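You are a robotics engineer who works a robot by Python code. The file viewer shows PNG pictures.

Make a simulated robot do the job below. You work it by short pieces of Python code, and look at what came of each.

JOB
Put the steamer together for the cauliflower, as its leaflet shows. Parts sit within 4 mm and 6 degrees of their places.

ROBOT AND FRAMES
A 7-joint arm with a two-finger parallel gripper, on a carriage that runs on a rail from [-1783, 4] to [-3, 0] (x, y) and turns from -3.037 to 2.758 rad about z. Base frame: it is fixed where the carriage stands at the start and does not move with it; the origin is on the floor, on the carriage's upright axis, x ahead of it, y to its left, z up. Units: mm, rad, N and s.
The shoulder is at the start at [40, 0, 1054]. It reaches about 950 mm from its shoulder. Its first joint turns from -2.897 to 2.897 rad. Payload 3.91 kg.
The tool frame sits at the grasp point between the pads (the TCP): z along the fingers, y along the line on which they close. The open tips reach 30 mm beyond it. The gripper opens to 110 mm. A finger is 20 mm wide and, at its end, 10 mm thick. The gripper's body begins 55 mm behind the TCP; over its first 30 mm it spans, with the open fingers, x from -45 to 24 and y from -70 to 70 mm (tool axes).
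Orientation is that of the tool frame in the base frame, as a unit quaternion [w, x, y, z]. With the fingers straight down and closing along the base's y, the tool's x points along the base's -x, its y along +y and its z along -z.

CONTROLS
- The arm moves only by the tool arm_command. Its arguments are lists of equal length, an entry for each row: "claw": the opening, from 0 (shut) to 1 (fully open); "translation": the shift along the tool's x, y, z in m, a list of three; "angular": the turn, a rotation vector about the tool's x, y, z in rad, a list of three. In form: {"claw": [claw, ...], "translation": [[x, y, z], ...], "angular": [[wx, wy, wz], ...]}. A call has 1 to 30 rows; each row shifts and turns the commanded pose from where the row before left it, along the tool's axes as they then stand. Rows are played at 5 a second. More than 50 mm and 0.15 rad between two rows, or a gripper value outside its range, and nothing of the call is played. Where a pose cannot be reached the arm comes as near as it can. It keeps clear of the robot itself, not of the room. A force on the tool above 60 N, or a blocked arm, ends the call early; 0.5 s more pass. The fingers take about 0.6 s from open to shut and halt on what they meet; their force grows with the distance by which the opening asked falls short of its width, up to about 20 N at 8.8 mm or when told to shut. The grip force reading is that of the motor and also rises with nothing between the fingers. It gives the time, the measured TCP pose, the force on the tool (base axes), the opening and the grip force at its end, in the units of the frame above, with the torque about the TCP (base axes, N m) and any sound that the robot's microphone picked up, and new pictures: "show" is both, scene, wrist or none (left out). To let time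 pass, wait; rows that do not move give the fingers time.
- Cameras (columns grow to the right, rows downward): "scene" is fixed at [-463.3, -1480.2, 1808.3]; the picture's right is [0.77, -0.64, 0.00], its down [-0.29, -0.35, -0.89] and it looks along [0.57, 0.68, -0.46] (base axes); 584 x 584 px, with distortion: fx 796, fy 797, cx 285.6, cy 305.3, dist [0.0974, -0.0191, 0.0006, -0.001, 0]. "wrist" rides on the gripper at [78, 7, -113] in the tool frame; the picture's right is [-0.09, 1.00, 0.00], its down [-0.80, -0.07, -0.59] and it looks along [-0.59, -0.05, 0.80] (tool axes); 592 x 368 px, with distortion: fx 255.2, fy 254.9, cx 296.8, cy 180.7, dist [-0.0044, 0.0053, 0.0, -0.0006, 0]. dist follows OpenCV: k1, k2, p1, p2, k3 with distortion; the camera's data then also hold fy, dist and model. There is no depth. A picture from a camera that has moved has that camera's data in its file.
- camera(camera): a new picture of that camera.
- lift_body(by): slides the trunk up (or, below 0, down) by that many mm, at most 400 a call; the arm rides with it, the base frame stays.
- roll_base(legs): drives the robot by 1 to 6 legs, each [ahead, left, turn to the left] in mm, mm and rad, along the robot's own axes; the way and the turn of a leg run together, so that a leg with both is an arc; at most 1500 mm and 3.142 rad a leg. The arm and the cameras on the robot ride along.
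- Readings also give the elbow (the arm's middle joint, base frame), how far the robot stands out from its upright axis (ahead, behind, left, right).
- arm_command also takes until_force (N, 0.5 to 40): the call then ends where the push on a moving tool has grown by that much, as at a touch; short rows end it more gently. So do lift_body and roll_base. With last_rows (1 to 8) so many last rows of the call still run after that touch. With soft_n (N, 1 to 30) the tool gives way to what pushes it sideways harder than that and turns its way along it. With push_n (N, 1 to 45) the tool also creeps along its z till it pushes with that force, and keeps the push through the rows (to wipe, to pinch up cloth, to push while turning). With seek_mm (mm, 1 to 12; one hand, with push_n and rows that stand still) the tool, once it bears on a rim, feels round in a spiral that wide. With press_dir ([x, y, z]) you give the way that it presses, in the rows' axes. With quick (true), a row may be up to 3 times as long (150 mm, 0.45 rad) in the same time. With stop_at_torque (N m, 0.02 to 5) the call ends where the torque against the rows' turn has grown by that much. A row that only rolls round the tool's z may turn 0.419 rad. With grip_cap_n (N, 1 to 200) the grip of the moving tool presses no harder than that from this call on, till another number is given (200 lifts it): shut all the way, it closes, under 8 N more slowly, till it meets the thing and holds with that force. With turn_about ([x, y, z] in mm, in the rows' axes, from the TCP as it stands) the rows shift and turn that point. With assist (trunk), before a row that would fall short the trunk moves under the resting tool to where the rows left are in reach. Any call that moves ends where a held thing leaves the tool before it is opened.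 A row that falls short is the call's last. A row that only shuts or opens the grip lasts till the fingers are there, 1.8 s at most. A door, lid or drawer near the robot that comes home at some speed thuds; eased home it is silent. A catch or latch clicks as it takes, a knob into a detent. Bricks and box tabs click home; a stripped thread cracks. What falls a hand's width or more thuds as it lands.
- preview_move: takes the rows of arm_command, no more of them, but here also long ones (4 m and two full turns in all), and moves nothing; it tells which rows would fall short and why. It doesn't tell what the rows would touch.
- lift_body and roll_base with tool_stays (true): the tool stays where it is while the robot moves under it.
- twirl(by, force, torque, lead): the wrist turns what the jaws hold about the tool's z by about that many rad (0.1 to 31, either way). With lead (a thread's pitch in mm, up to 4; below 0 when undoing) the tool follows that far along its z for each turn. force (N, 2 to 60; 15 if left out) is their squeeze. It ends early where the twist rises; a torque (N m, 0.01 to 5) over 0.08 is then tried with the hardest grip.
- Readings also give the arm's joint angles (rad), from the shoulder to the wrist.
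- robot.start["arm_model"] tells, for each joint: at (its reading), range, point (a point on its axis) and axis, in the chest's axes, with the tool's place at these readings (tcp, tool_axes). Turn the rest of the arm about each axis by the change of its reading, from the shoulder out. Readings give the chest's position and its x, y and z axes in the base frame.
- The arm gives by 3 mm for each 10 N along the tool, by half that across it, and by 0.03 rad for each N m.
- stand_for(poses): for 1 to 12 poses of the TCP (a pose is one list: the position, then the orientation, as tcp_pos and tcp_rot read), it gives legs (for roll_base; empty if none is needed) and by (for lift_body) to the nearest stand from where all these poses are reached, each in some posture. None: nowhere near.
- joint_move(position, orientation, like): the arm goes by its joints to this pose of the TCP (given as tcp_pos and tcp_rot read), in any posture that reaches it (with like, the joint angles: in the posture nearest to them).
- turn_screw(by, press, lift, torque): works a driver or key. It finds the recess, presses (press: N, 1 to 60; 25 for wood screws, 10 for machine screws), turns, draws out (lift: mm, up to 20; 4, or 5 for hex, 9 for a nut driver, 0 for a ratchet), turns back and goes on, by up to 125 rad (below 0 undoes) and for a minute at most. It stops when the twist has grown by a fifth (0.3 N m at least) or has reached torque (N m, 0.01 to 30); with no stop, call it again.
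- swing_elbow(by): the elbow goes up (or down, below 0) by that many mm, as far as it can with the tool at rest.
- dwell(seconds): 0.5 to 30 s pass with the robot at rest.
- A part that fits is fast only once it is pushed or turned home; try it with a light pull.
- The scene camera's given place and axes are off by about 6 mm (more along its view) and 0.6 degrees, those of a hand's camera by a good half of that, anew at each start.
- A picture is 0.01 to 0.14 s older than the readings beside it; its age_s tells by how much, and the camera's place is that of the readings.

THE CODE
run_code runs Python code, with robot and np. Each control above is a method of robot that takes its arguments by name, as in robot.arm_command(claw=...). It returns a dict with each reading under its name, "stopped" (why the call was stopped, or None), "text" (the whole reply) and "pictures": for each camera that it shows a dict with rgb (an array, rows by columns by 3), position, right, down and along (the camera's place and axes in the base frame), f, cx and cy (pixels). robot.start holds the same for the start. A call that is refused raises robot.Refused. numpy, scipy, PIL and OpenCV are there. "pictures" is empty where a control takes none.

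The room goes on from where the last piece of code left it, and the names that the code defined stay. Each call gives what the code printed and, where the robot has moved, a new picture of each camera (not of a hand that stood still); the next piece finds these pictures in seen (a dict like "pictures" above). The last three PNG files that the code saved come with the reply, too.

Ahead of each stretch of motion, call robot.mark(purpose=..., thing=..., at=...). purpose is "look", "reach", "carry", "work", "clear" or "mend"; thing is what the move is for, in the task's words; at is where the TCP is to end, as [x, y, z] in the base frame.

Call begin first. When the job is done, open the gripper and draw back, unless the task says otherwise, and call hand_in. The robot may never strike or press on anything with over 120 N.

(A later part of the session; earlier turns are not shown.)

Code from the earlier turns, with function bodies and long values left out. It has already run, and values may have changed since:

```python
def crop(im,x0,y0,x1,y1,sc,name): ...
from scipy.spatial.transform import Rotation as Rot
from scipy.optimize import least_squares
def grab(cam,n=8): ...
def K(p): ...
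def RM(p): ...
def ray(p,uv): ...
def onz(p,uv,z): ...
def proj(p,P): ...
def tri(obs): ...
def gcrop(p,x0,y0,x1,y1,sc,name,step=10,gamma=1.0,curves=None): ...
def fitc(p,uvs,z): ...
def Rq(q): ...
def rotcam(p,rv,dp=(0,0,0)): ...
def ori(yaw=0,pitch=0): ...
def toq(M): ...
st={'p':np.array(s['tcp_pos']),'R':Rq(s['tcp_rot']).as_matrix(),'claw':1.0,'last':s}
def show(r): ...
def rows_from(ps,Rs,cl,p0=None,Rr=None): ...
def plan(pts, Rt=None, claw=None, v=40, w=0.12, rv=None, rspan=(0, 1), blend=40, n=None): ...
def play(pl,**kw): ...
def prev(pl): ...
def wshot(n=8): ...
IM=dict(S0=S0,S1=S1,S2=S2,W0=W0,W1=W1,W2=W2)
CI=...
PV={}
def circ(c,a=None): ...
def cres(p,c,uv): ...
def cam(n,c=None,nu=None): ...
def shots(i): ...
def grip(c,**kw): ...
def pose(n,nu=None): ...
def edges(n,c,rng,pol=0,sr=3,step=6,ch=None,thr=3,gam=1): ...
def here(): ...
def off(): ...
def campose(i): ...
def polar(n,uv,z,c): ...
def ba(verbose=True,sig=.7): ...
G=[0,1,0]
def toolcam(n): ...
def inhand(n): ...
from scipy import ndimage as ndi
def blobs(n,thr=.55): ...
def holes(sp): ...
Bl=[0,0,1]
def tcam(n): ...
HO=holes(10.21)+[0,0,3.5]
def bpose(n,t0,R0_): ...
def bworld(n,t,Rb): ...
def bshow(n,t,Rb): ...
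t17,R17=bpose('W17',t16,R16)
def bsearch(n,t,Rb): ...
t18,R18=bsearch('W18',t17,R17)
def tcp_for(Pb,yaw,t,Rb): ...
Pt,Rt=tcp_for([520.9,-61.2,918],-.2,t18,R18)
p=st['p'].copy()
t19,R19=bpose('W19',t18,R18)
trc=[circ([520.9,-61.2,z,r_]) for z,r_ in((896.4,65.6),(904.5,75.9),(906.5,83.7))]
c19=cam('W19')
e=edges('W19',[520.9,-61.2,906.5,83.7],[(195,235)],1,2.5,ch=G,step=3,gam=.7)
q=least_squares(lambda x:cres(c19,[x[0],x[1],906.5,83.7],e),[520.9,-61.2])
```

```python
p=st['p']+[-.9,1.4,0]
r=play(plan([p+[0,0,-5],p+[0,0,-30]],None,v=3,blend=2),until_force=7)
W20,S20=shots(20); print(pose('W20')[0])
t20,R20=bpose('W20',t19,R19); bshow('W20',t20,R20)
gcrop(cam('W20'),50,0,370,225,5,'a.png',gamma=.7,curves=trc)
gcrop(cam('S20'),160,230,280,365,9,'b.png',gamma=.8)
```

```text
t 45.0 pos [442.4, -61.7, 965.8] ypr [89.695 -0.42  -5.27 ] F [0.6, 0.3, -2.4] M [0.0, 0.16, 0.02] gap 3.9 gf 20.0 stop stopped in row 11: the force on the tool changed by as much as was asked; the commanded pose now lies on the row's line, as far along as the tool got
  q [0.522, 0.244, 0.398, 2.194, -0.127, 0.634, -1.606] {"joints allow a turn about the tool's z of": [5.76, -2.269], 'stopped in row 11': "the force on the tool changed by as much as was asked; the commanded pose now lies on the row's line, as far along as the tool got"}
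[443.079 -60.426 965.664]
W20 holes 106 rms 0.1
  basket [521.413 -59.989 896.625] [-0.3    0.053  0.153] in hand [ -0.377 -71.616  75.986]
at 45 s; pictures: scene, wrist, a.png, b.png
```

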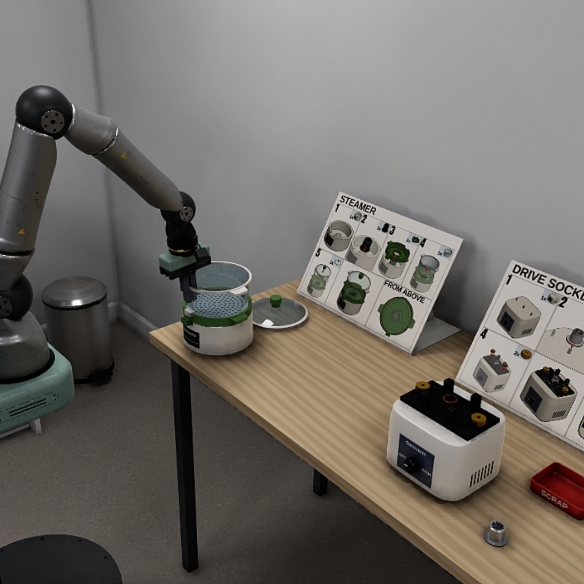

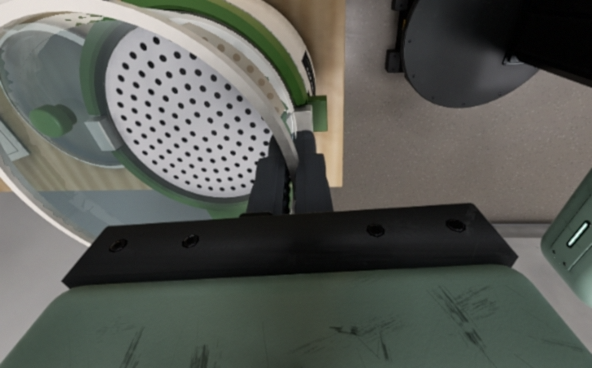

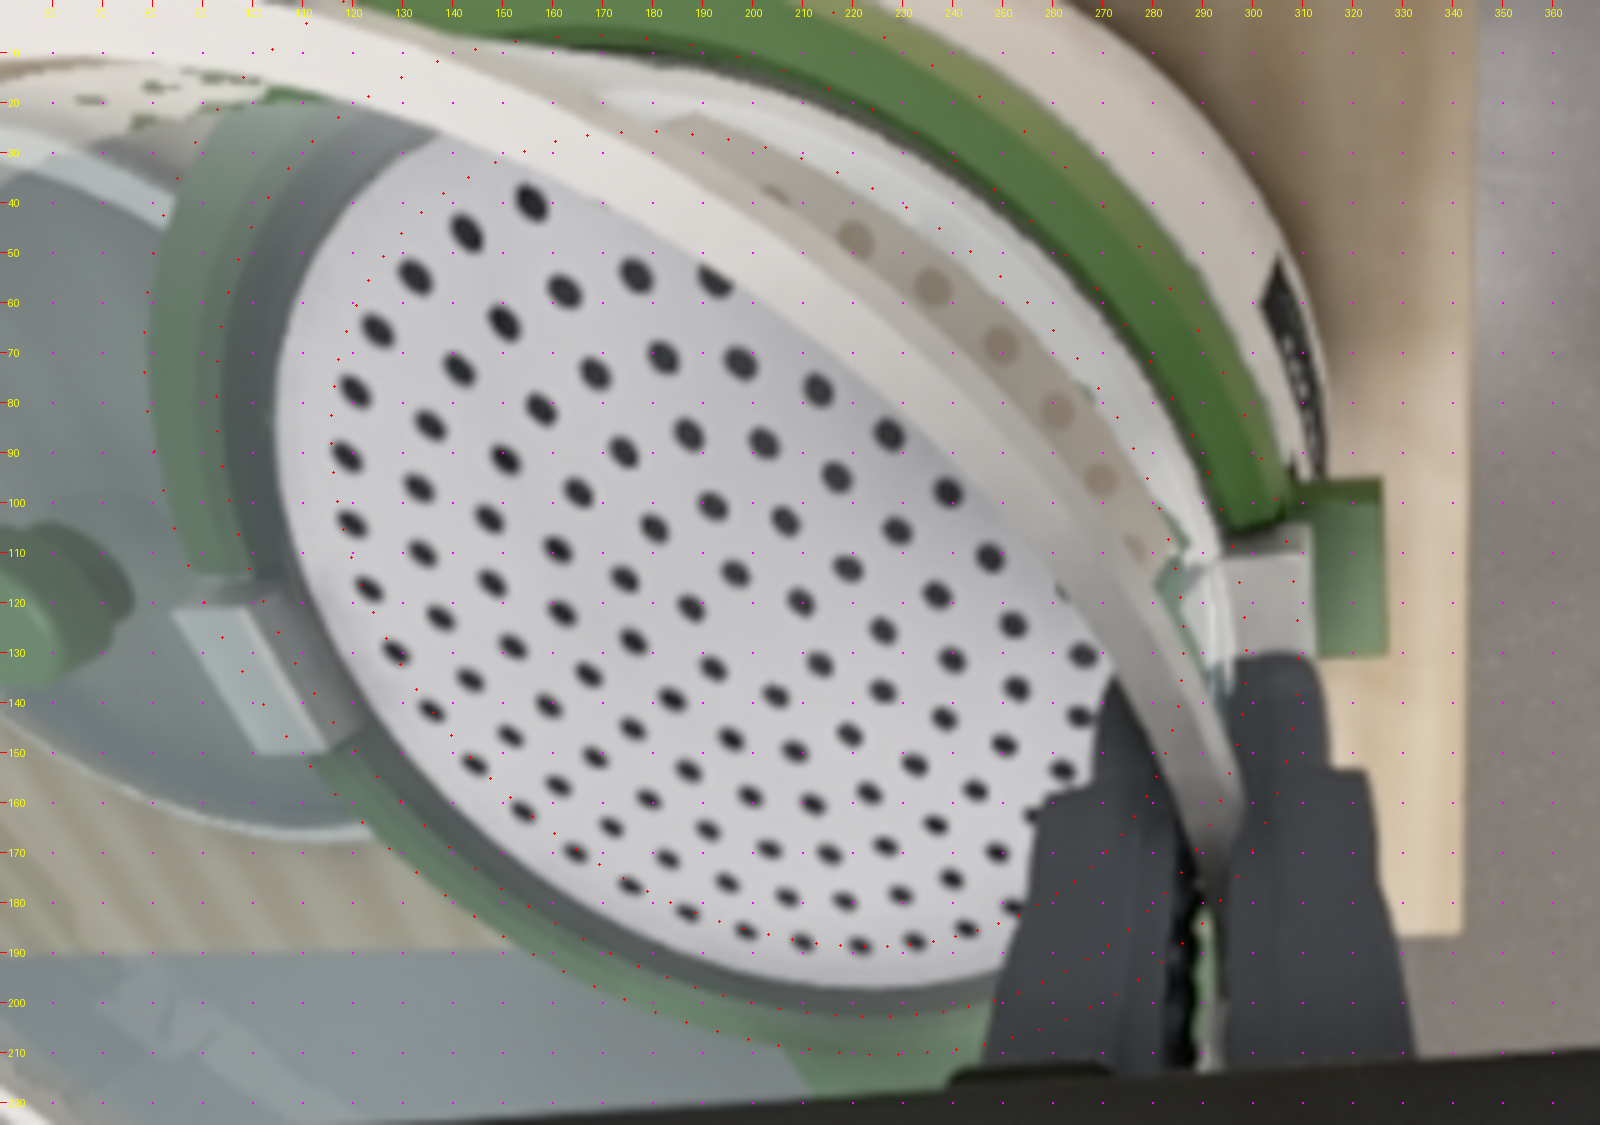

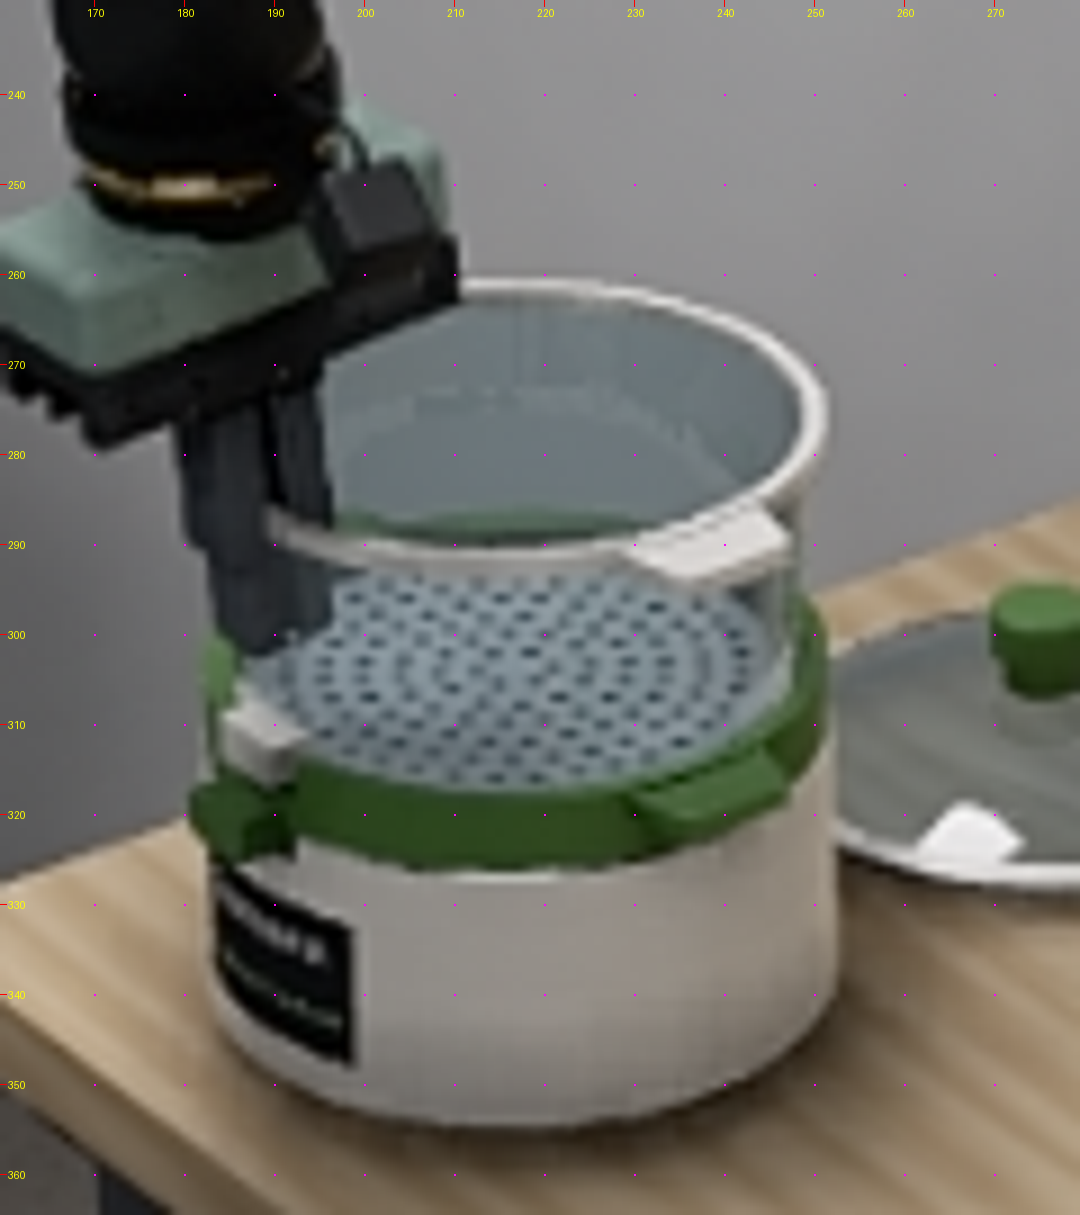

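```python
robot.mark(purpose='work',thing='basket of the steamer',at=[442.6,-61,965.5])
r=play(plan([st['p']+[0,0,-8]],None,v=2),until_force=16)
W21,S21=shots(21)
t21,R21=bpose('W21',t20,R20); bshow('W21',t21,R21)
L=CI['lid'][0]
kc=[circ([L[0],L[1],z,r_]) for z,r_ in((854,15.5),(L[2],L[3]))]
gcrop(cam('W12'),0,10,170,200,7,'a.png',gamma=.8,curves=kc)
gcrop(cam('W13'),0,10,170,210,7,'b.png',gamma=.8,curves=kc)
gcrop(cam('S5'),245,285,315,335,18,'c.png',gamma=.8,curves=kc)
```

```text
t 46.7 pos [442.6, -63.0, 964.9] ypr [89.769 -0.254 -5.429] F [1.0, -1.1, -0.1] M [-0.02, 0.16, 0.0] gap 3.9 gf 20.0 stop stopped in row 6: the force on the tool changed by as much as was asked; the commanded pose now lies on the row's line, as far along as the tool got
  q [0.522, 0.244, 0.396, 2.192, -0.127, 0.634, -1.607] {"joints allow a turn about the tool's z of": [5.76, -2.269], 'stopped in row 6': "the force on the tool changed by as much as was asked; the commanded pose now lies on the row's line, as far along as the tool got"}
W21 holes 106 rms 0.1
  basket [521.332 -61.186 896.737] [-0.254 -0.018  0.011] in hand [ -0.372 -71.619  75.993]
at 47 s; pictures: scene, wrist, a.png, b.png, c.png
```

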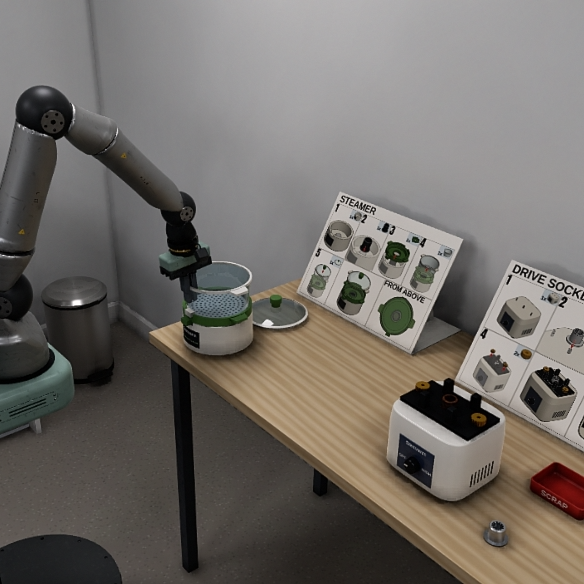

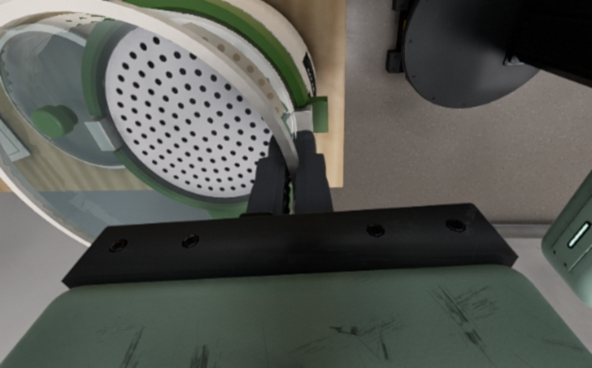

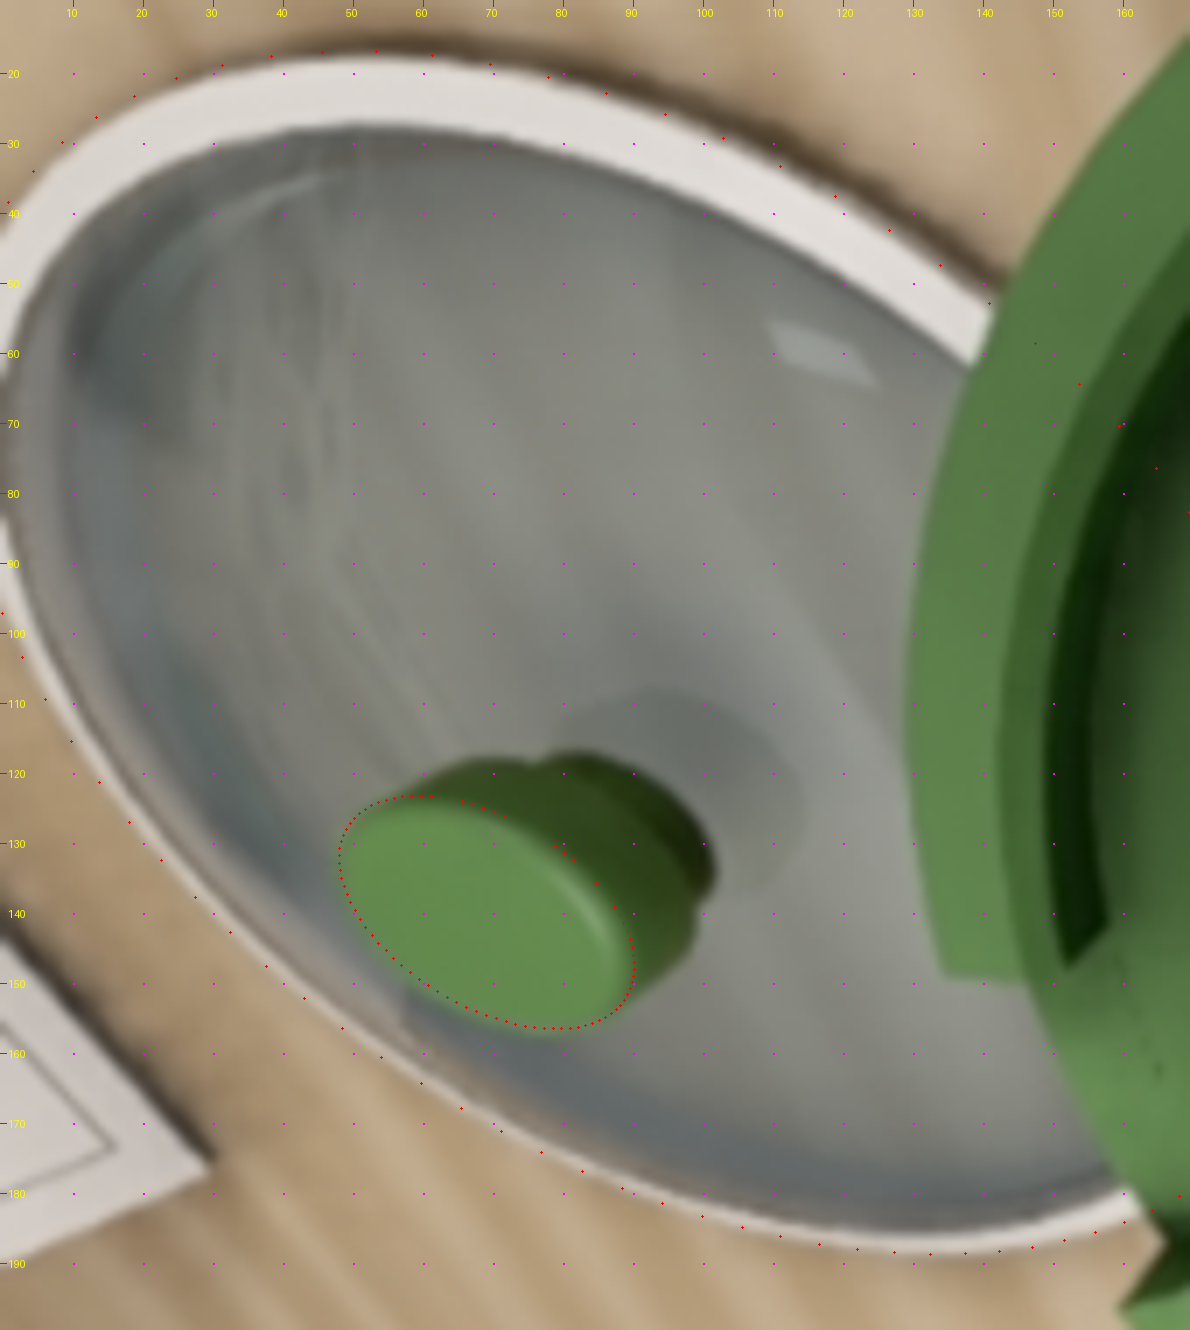

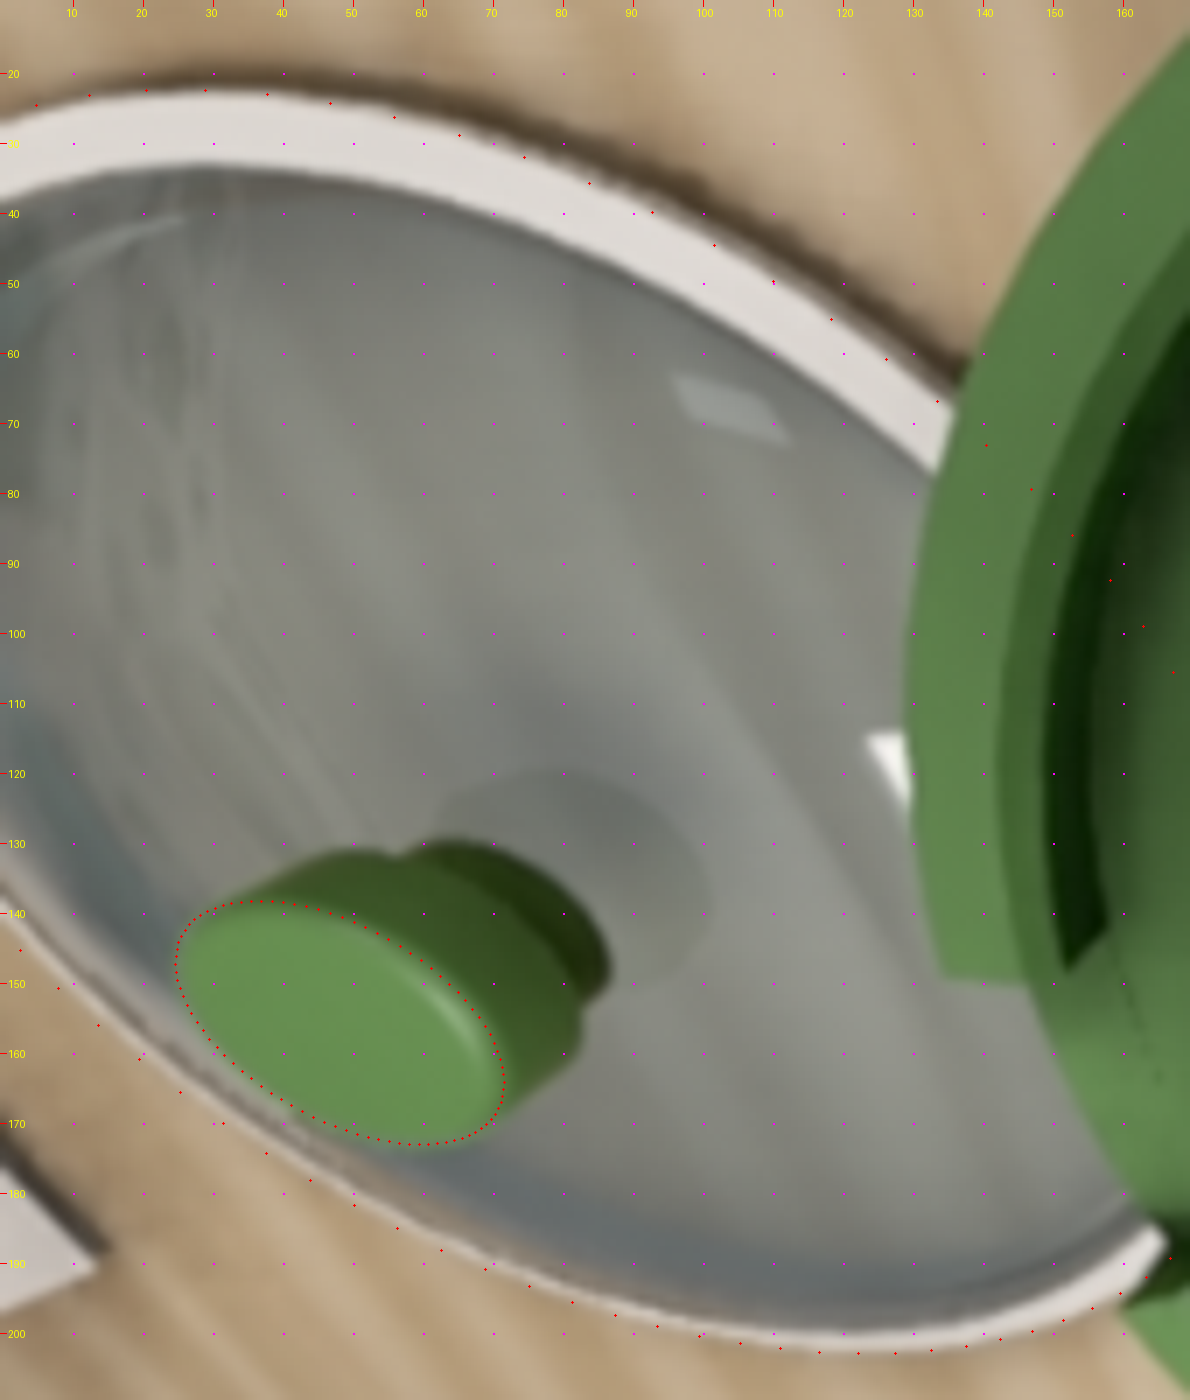

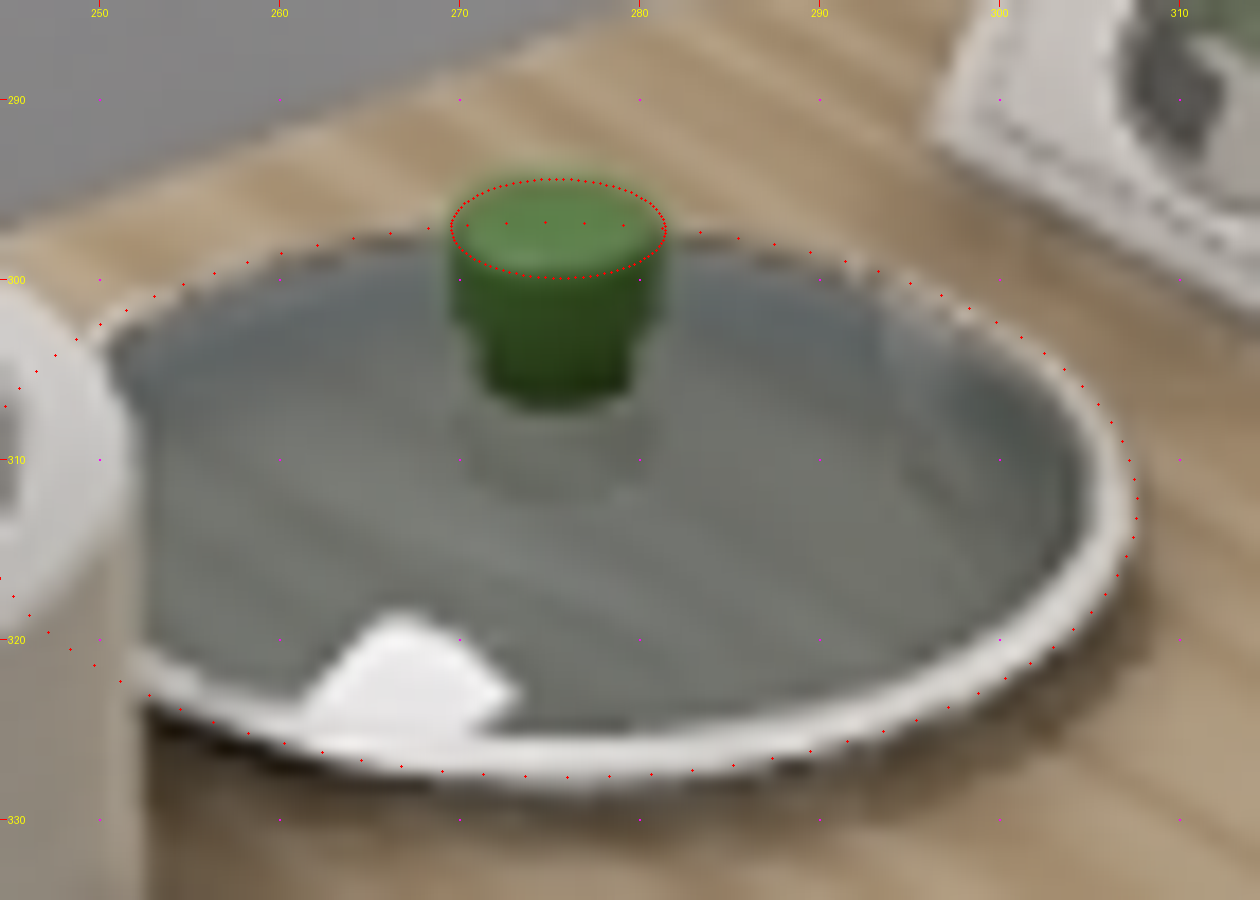

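```python
robot.mark(purpose='clear',thing='basket of the steamer',at=[436,-61,1040])
r=grip(0.3)
IM['W22']=wshot(4); t22,R22=bpose('W22',t21,R21); bshow('W22',t22,R22)
st['p'],st['R']=[np.array(a) for a in pose('W22')]
robot.mark(purpose='reach',thing='lid of the steamer',at=[float(L[0]),float(L[1]),863])
ps,Rs,cl=plan([st['p']-st['R'][:,2]*80,[L[0],L[1],1040],[L[0],L[1],905]],ori(90),claw=0.5,v=40,blend=35,rspan=(.15,.7))
cl[0]=cl[1]=cl[2]=0.3
r=play((ps,Rs,cl))
W23,S23=shots(23); print(pose('W23')[0])
bc=[circ([521.2,-61,975.8,r_]) for r_ in(78.9,84)]
gcrop(cam('W23'),100,0,592,225,3.2,'a.png',20,gamma=.8,curves=kc+bc)
gcrop(cam('S23'),160,230,310,365,8,'b.png',gamma=.8,curves=bc)
```

```text
t 47.3 pos [442.6, -62.5, 964.9] ypr [89.769 -0.254 -5.429] F [-0.1, -0.2, 0.0] M [0.01, 0.0, 0.02] gap 32.9 gf 0.0 stop None
  q [0.52, 0.246, 0.396, 2.192, -0.127, 0.634, -1.604] {'mean force': [0.32, 0.08, 0.35], "joints allow a turn about the tool's z of": [5.76, -2.269]}
W22 holes 98 rms 0.12
  basket [521.241 -61.264 896.663] [-0.293  0.062  0.022] in hand [  0.208 -71.49   75.984]
t 50.4 pos [712.9, -53.0, 909.4] ypr [89.838 -0.162 -0.162] F [-0.8, -0.1, -0.6] M [-0.01, -0.01, 0.0] gap 54.6 gf 0.0 stop None
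  q [0.237, 0.986, 0.325, 1.066, -0.295, 1.127, -1.496] {"joints allow a turn about the tool's z of": [5.061, -1.745]}
[712.376 -51.835 908.872]
at 50 s; pictures: scene, wrist, a.png, b.png
```

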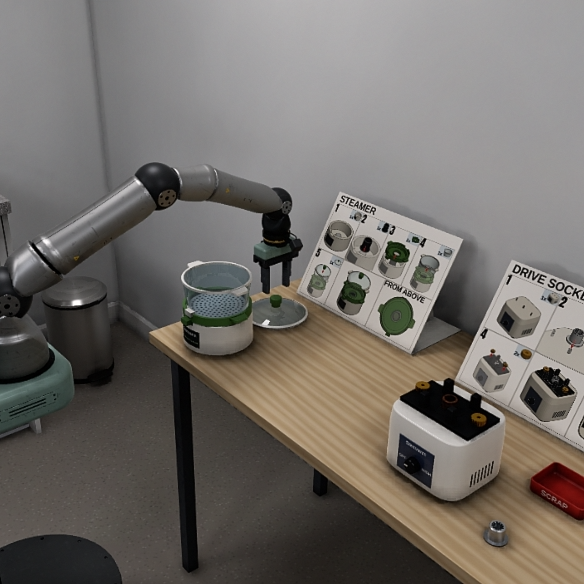

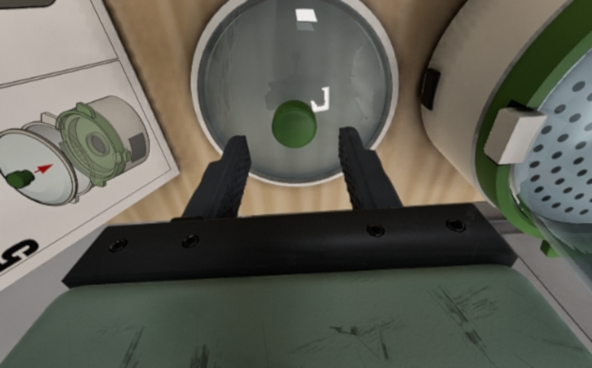

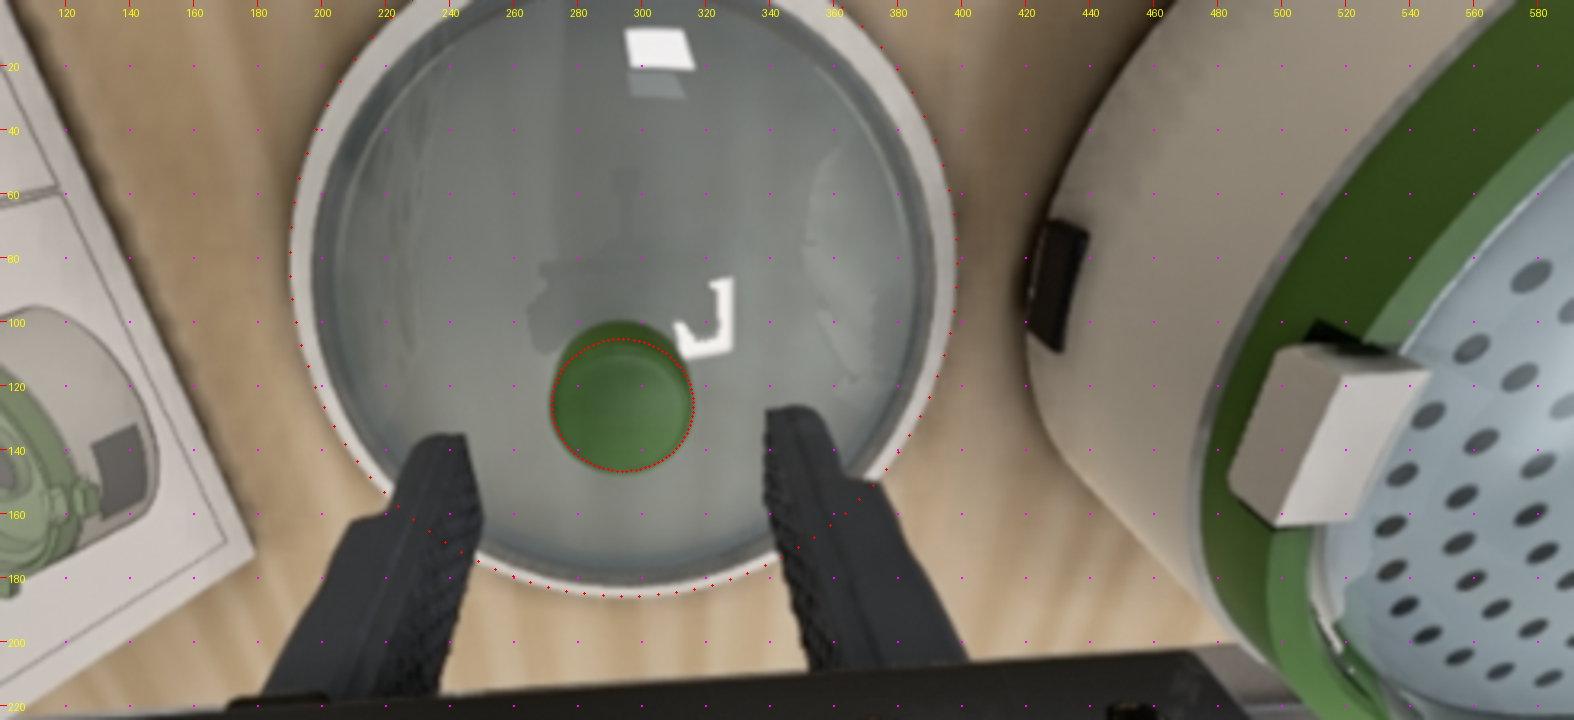

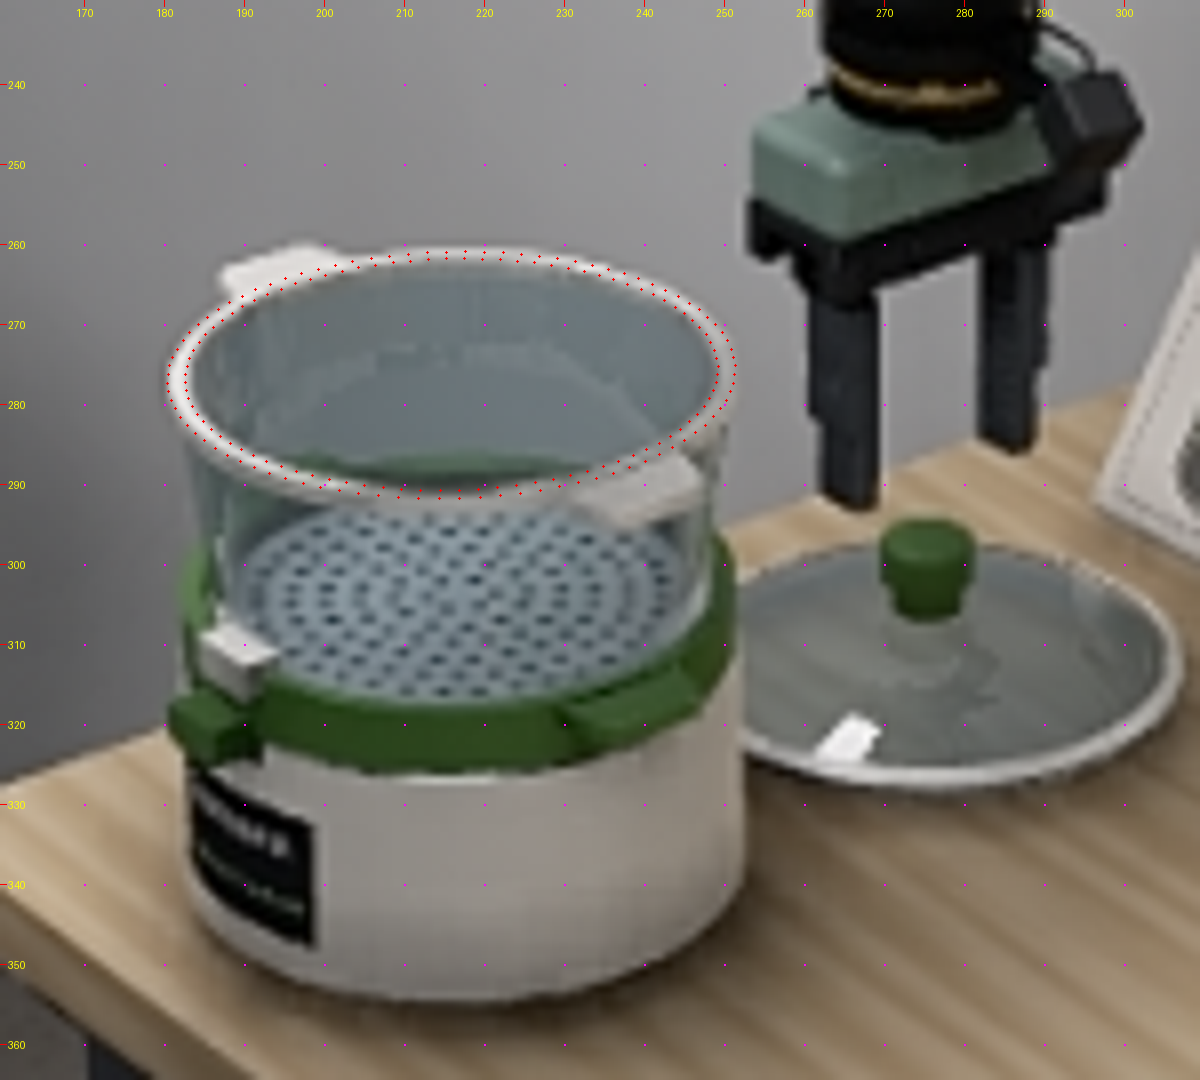

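```python
st['p'],st['R']=[np.array(a) for a in pose('W23')]
r=play(plan([[L[0],L[1],864]],ori(90),v=15))
if abs(r['contact_force'][2])<5: r=grip(0.0)
W24,S24=shots(24); print(pose('W24')[0])
gcrop(cam('W24'),100,0,490,225,4,'a.png',gamma=.8,curves=kc)
```

```text
t 51.5 pos [711.3, -54.6, 861.1] ypr [89.838 -0.081 -0.081] F [0.5, 0.5, -1.0] M [0.01, -0.01, 0.0] gap 54.6 gf 0.0 stop None
  q [0.237, 1.047, 0.312, 1.084, -0.309, 1.049, -1.491] {"joints allow a turn about the tool's z of": [5.061, -1.745]}
t 52.1 pos [711.2, -54.4, 861.6] ypr [89.838 -0.081  0.081] F [-0.5, 0.5, -0.4] M [-0.08, -0.11, -0.03] gap 30.5 gf 20.5 stop None
  q [0.236, 1.049, 0.311, 1.077, -0.307, 1.059, -1.491] {'mean force': [-0.1, -0.06, 0.14], "joints allow a turn about the tool's z of": [5.061, -1.745]}
[711.725 -53.045 861.635]
at 52 s; pictures: scene, wrist, a.png
```

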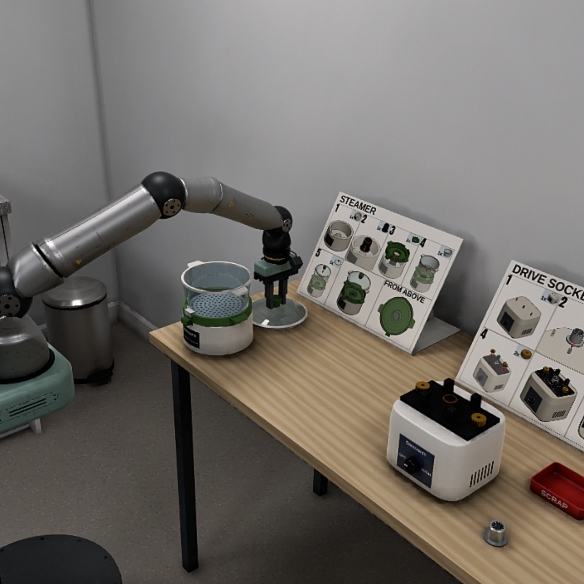

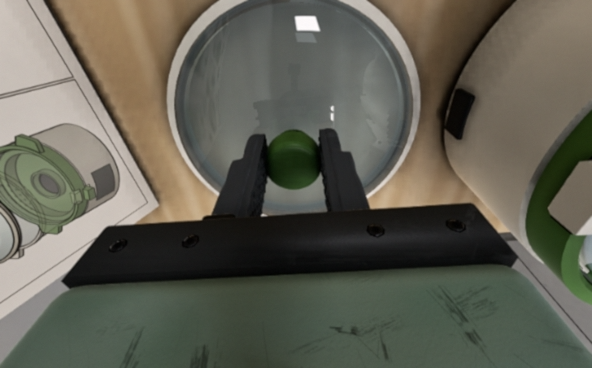

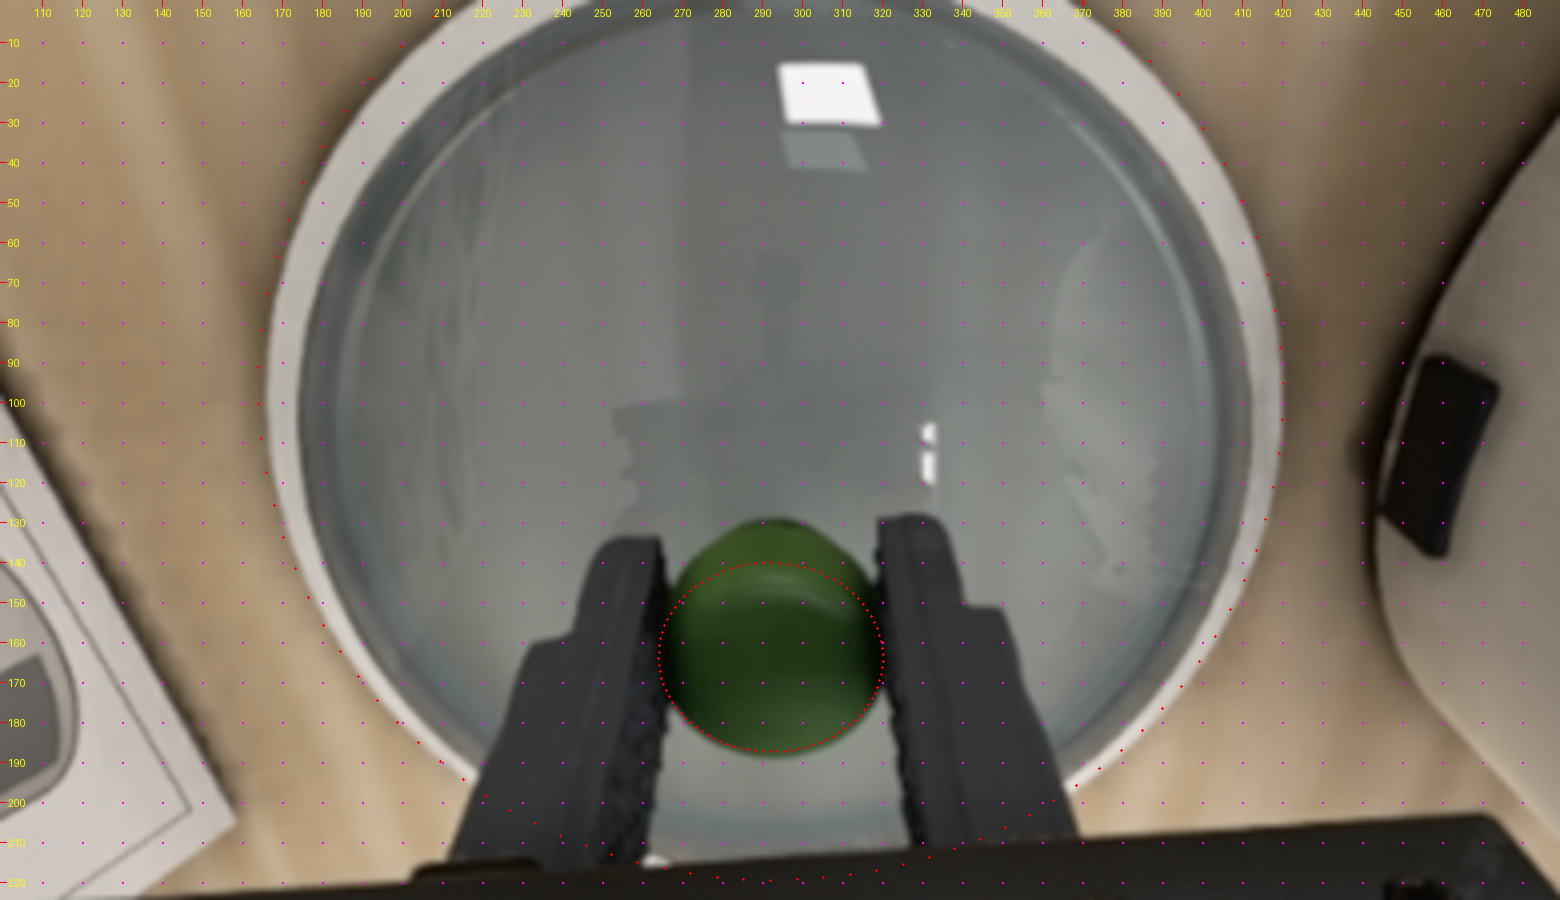

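```python
robot.mark(purpose='carry',thing='lid of the steamer',at=[521.2,-61.5,1029])
st['p']=np.array(pose('W24')[0])
r=play(plan([[L[0]+1,L[1],1080],[545,-60.5,1072],[521.2,-61.6,1050]],ori(90),v=36,blend=28))
W25,S25=shots(25); print(pose('W25')[0])
def lidhand(n):
    T_=pose(n)[0]; e=edges(n,[T_[0],T_[1]+.4,T_[2]-50.6,84.3],[(-65,30),(150,245)],-1,3.5,ch=Bl,step=4,thr=4)
    return fitc(toolcam(n),e,-50.6)
print(lidhand('W24'),lidhand('W25'))
gcrop(cam('W25'),130,0,460,225,4.8,'a.png',gamma=1,curves=bc)
gcrop(cam('S25'),160,215,280,365,8,'b.png',gamma=.8)
```

```text
t 55.2 pos [520.0, -66.4, 1047.6] ypr [89.838 -0.081  0.081] F [-0.6, 0.1, -0.7] M [-0.01, 0.03, -0.03] gap 30.5 gf 19.8 stop None
  q [0.449, 0.34, 0.382, 1.778, -0.141, 1.052, -1.585] {"joints allow a turn about the tool's z of": [4.887, -2.269]}
[ 520.469  -64.859 1048.591]
(array([1.175, 0.232]), np.float64(84.3268114230634), array([ 0.1,  0. , -0. ,  0.1,  0. , -0. , -0. ,  0.1, -0. ,  0.1,  0. , -0. , -0. ,  0. , -0. , -0. , -0.1,  0. , -0.1, -0.1, -0. ,  0.1, -0. ,
       -0. ,  0. ,  0.1,  0.1,  0. ,  0.1,  0. , -0.1, -0. ,  0. ,  0. , -0.1, -0. ,  0. , -0.1, -0. ,  0. , -0. , -0. ,  0. ,  0. , -0. , -0. ])) (array([1.248, 0.294]), np.float64(84.3935562472592), array([-0. , -0. , -0. ,  0. , -0. , -0.1,  0.2, -0.1, -0. , -0. ,  0. , -0. ,  0.1, -0.1,  0. , -0.1, -0. , -0. , -0. ,  0.1,  0.1, -0. ,  0. ,
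       -0. ,  0.1,  0. , -0. ,  0. , -0. , -0. ,  0. ,  0.1, -0.1, -0.2, -0.1,  0.1,  0.1,  0. ,  0. ,  0.1, -0. ,  0.1,  0.1, -0.1, -0.1]))
at 55 s; pictures: scene, wrist, a.png, b.png
```

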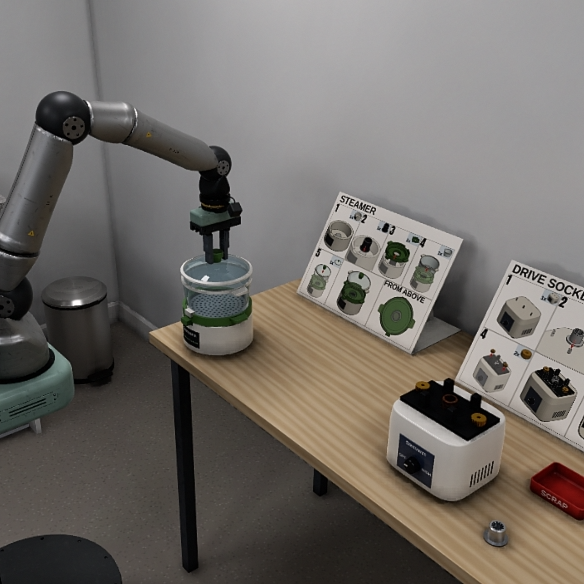

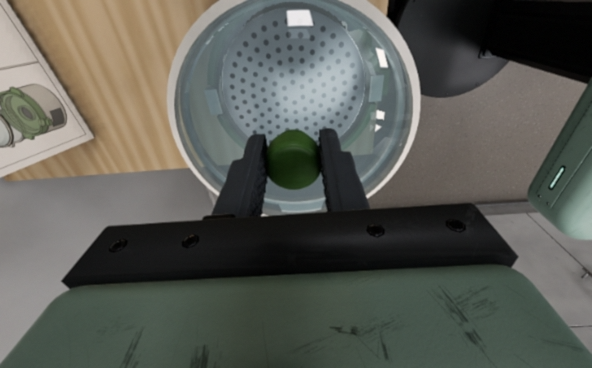

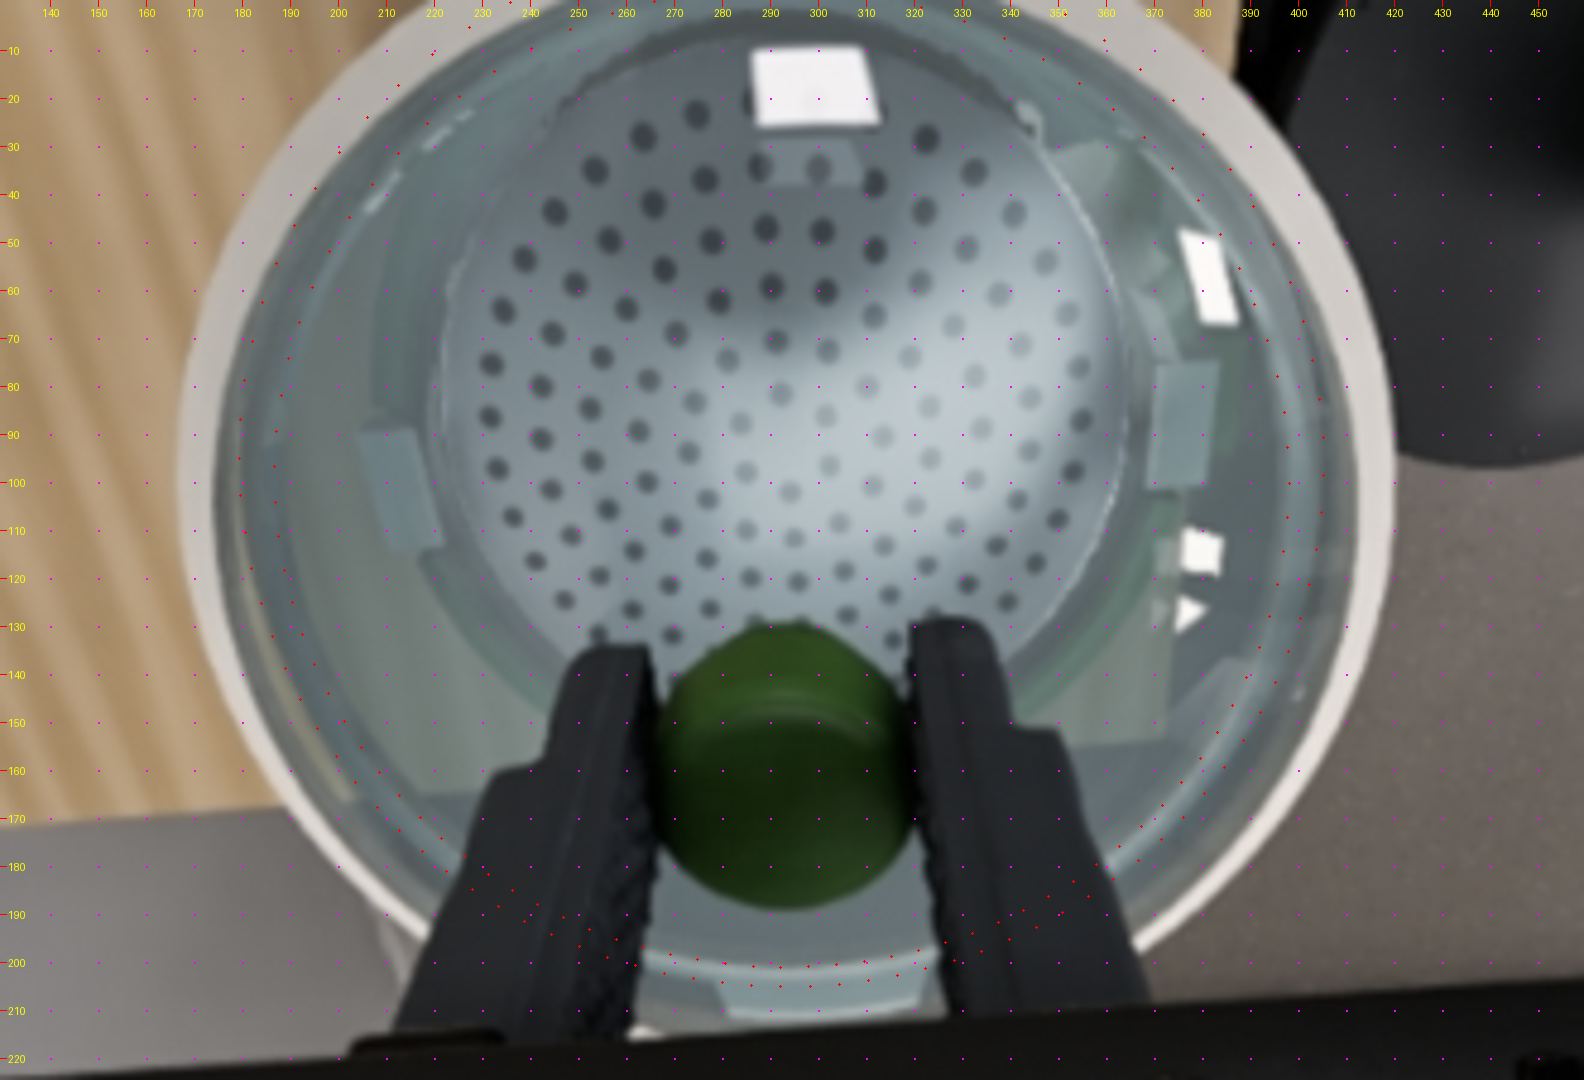

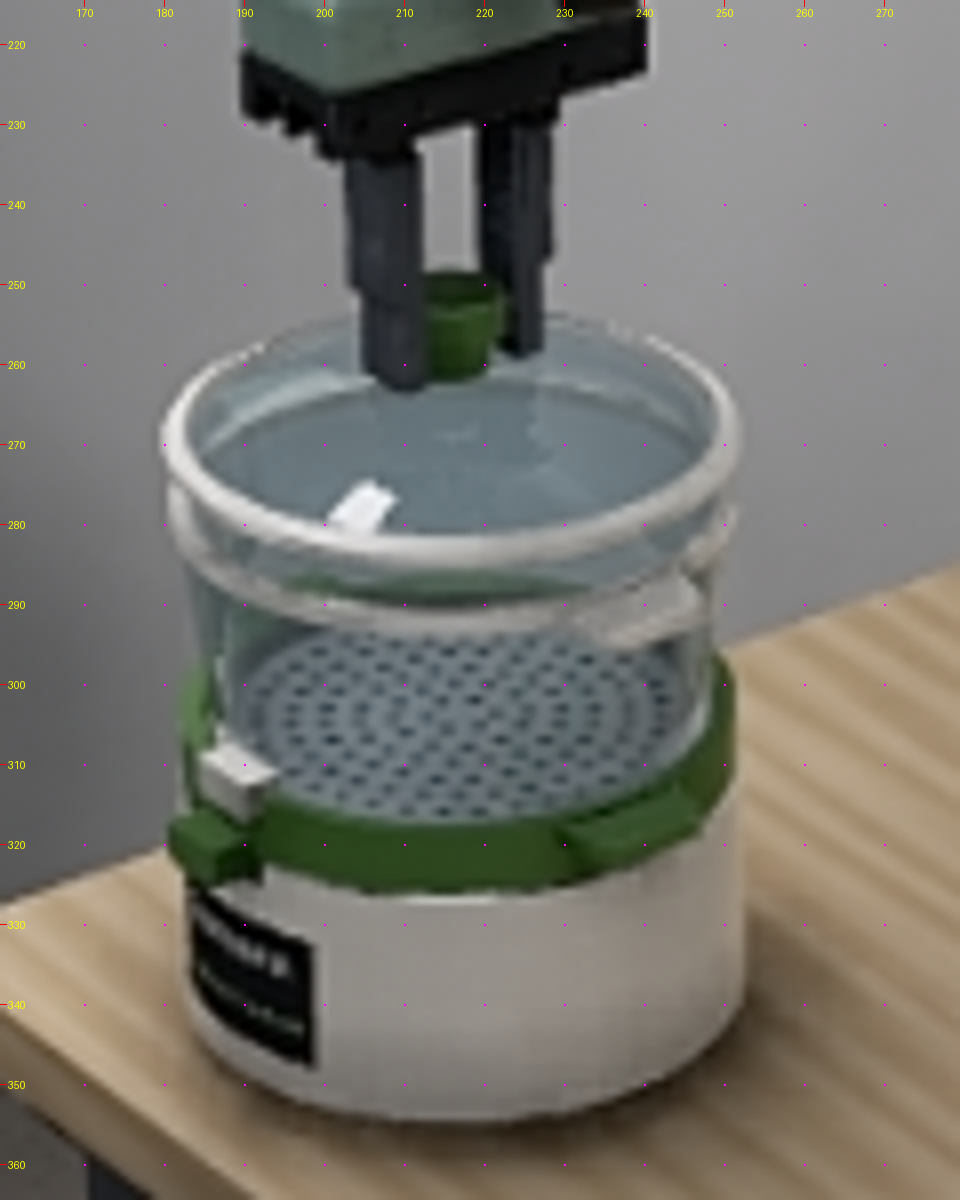

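```python
_b=blobs
def blobs2(n):
    g=IM[n]['rgb'].mean(2); bg=ndi.grey_closing(g,size=(9,9)); d=1-g/np.maximum(bg,1)
    lab,m=ndi.label((d>.06)&(d>.45*ndi.maximum_filter(d,7))); out=[]
    for i,sl in enumerate(ndi.find_objects(lab)):
        mk=lab[sl]==i+1; A=mk.sum()
        if 6<=A<=60 and max(mk.shape)<=9 and A>.55*mk.size:
            w_=d[sl]*mk; yy,xx=np.mgrid[sl]; out.append([(xx*w_).sum()/w_.sum(),(yy*w_).sum()/w_.sum()])
    return np.array(out)
blobs=blobs2
def bsee(n):
    T_,R_=pose(n); t,Rb=bpose(n,R_.T@(np.array([521.2,-61.2,896.6])-T_),R_.T@Rot.from_euler('z',-.3,degrees=True).as_matrix()); bshow(n,t,Rb); return bworld(n,t,Rb)
Pb,Qb=bsee('W25'); T_=pose('W25')[0]
e=edges('W25',[T_[0],T_[1]+.7,T_[2]-7.6,15.7],[(40,140)],1,3,step=8)
print('knob',least_squares(lambda x:cres(toolcam('W25'),[x[0],x[1],-7.6,15.6],e),[0,0]).x)
d=Pb[:2]-(T_[:2]+[-.3,1.0]); print(d)
```

```text
W25 holes 108 rms 0.14
  basket [521.415 -61.399 897.011] [-0.295  0.287  0.118] in hand [ -3.103  -1.165 151.586]
knob [1.408 0.134]
[1.247 2.46 ]
at 55 s; pictures: none, as the robot has not moved
```

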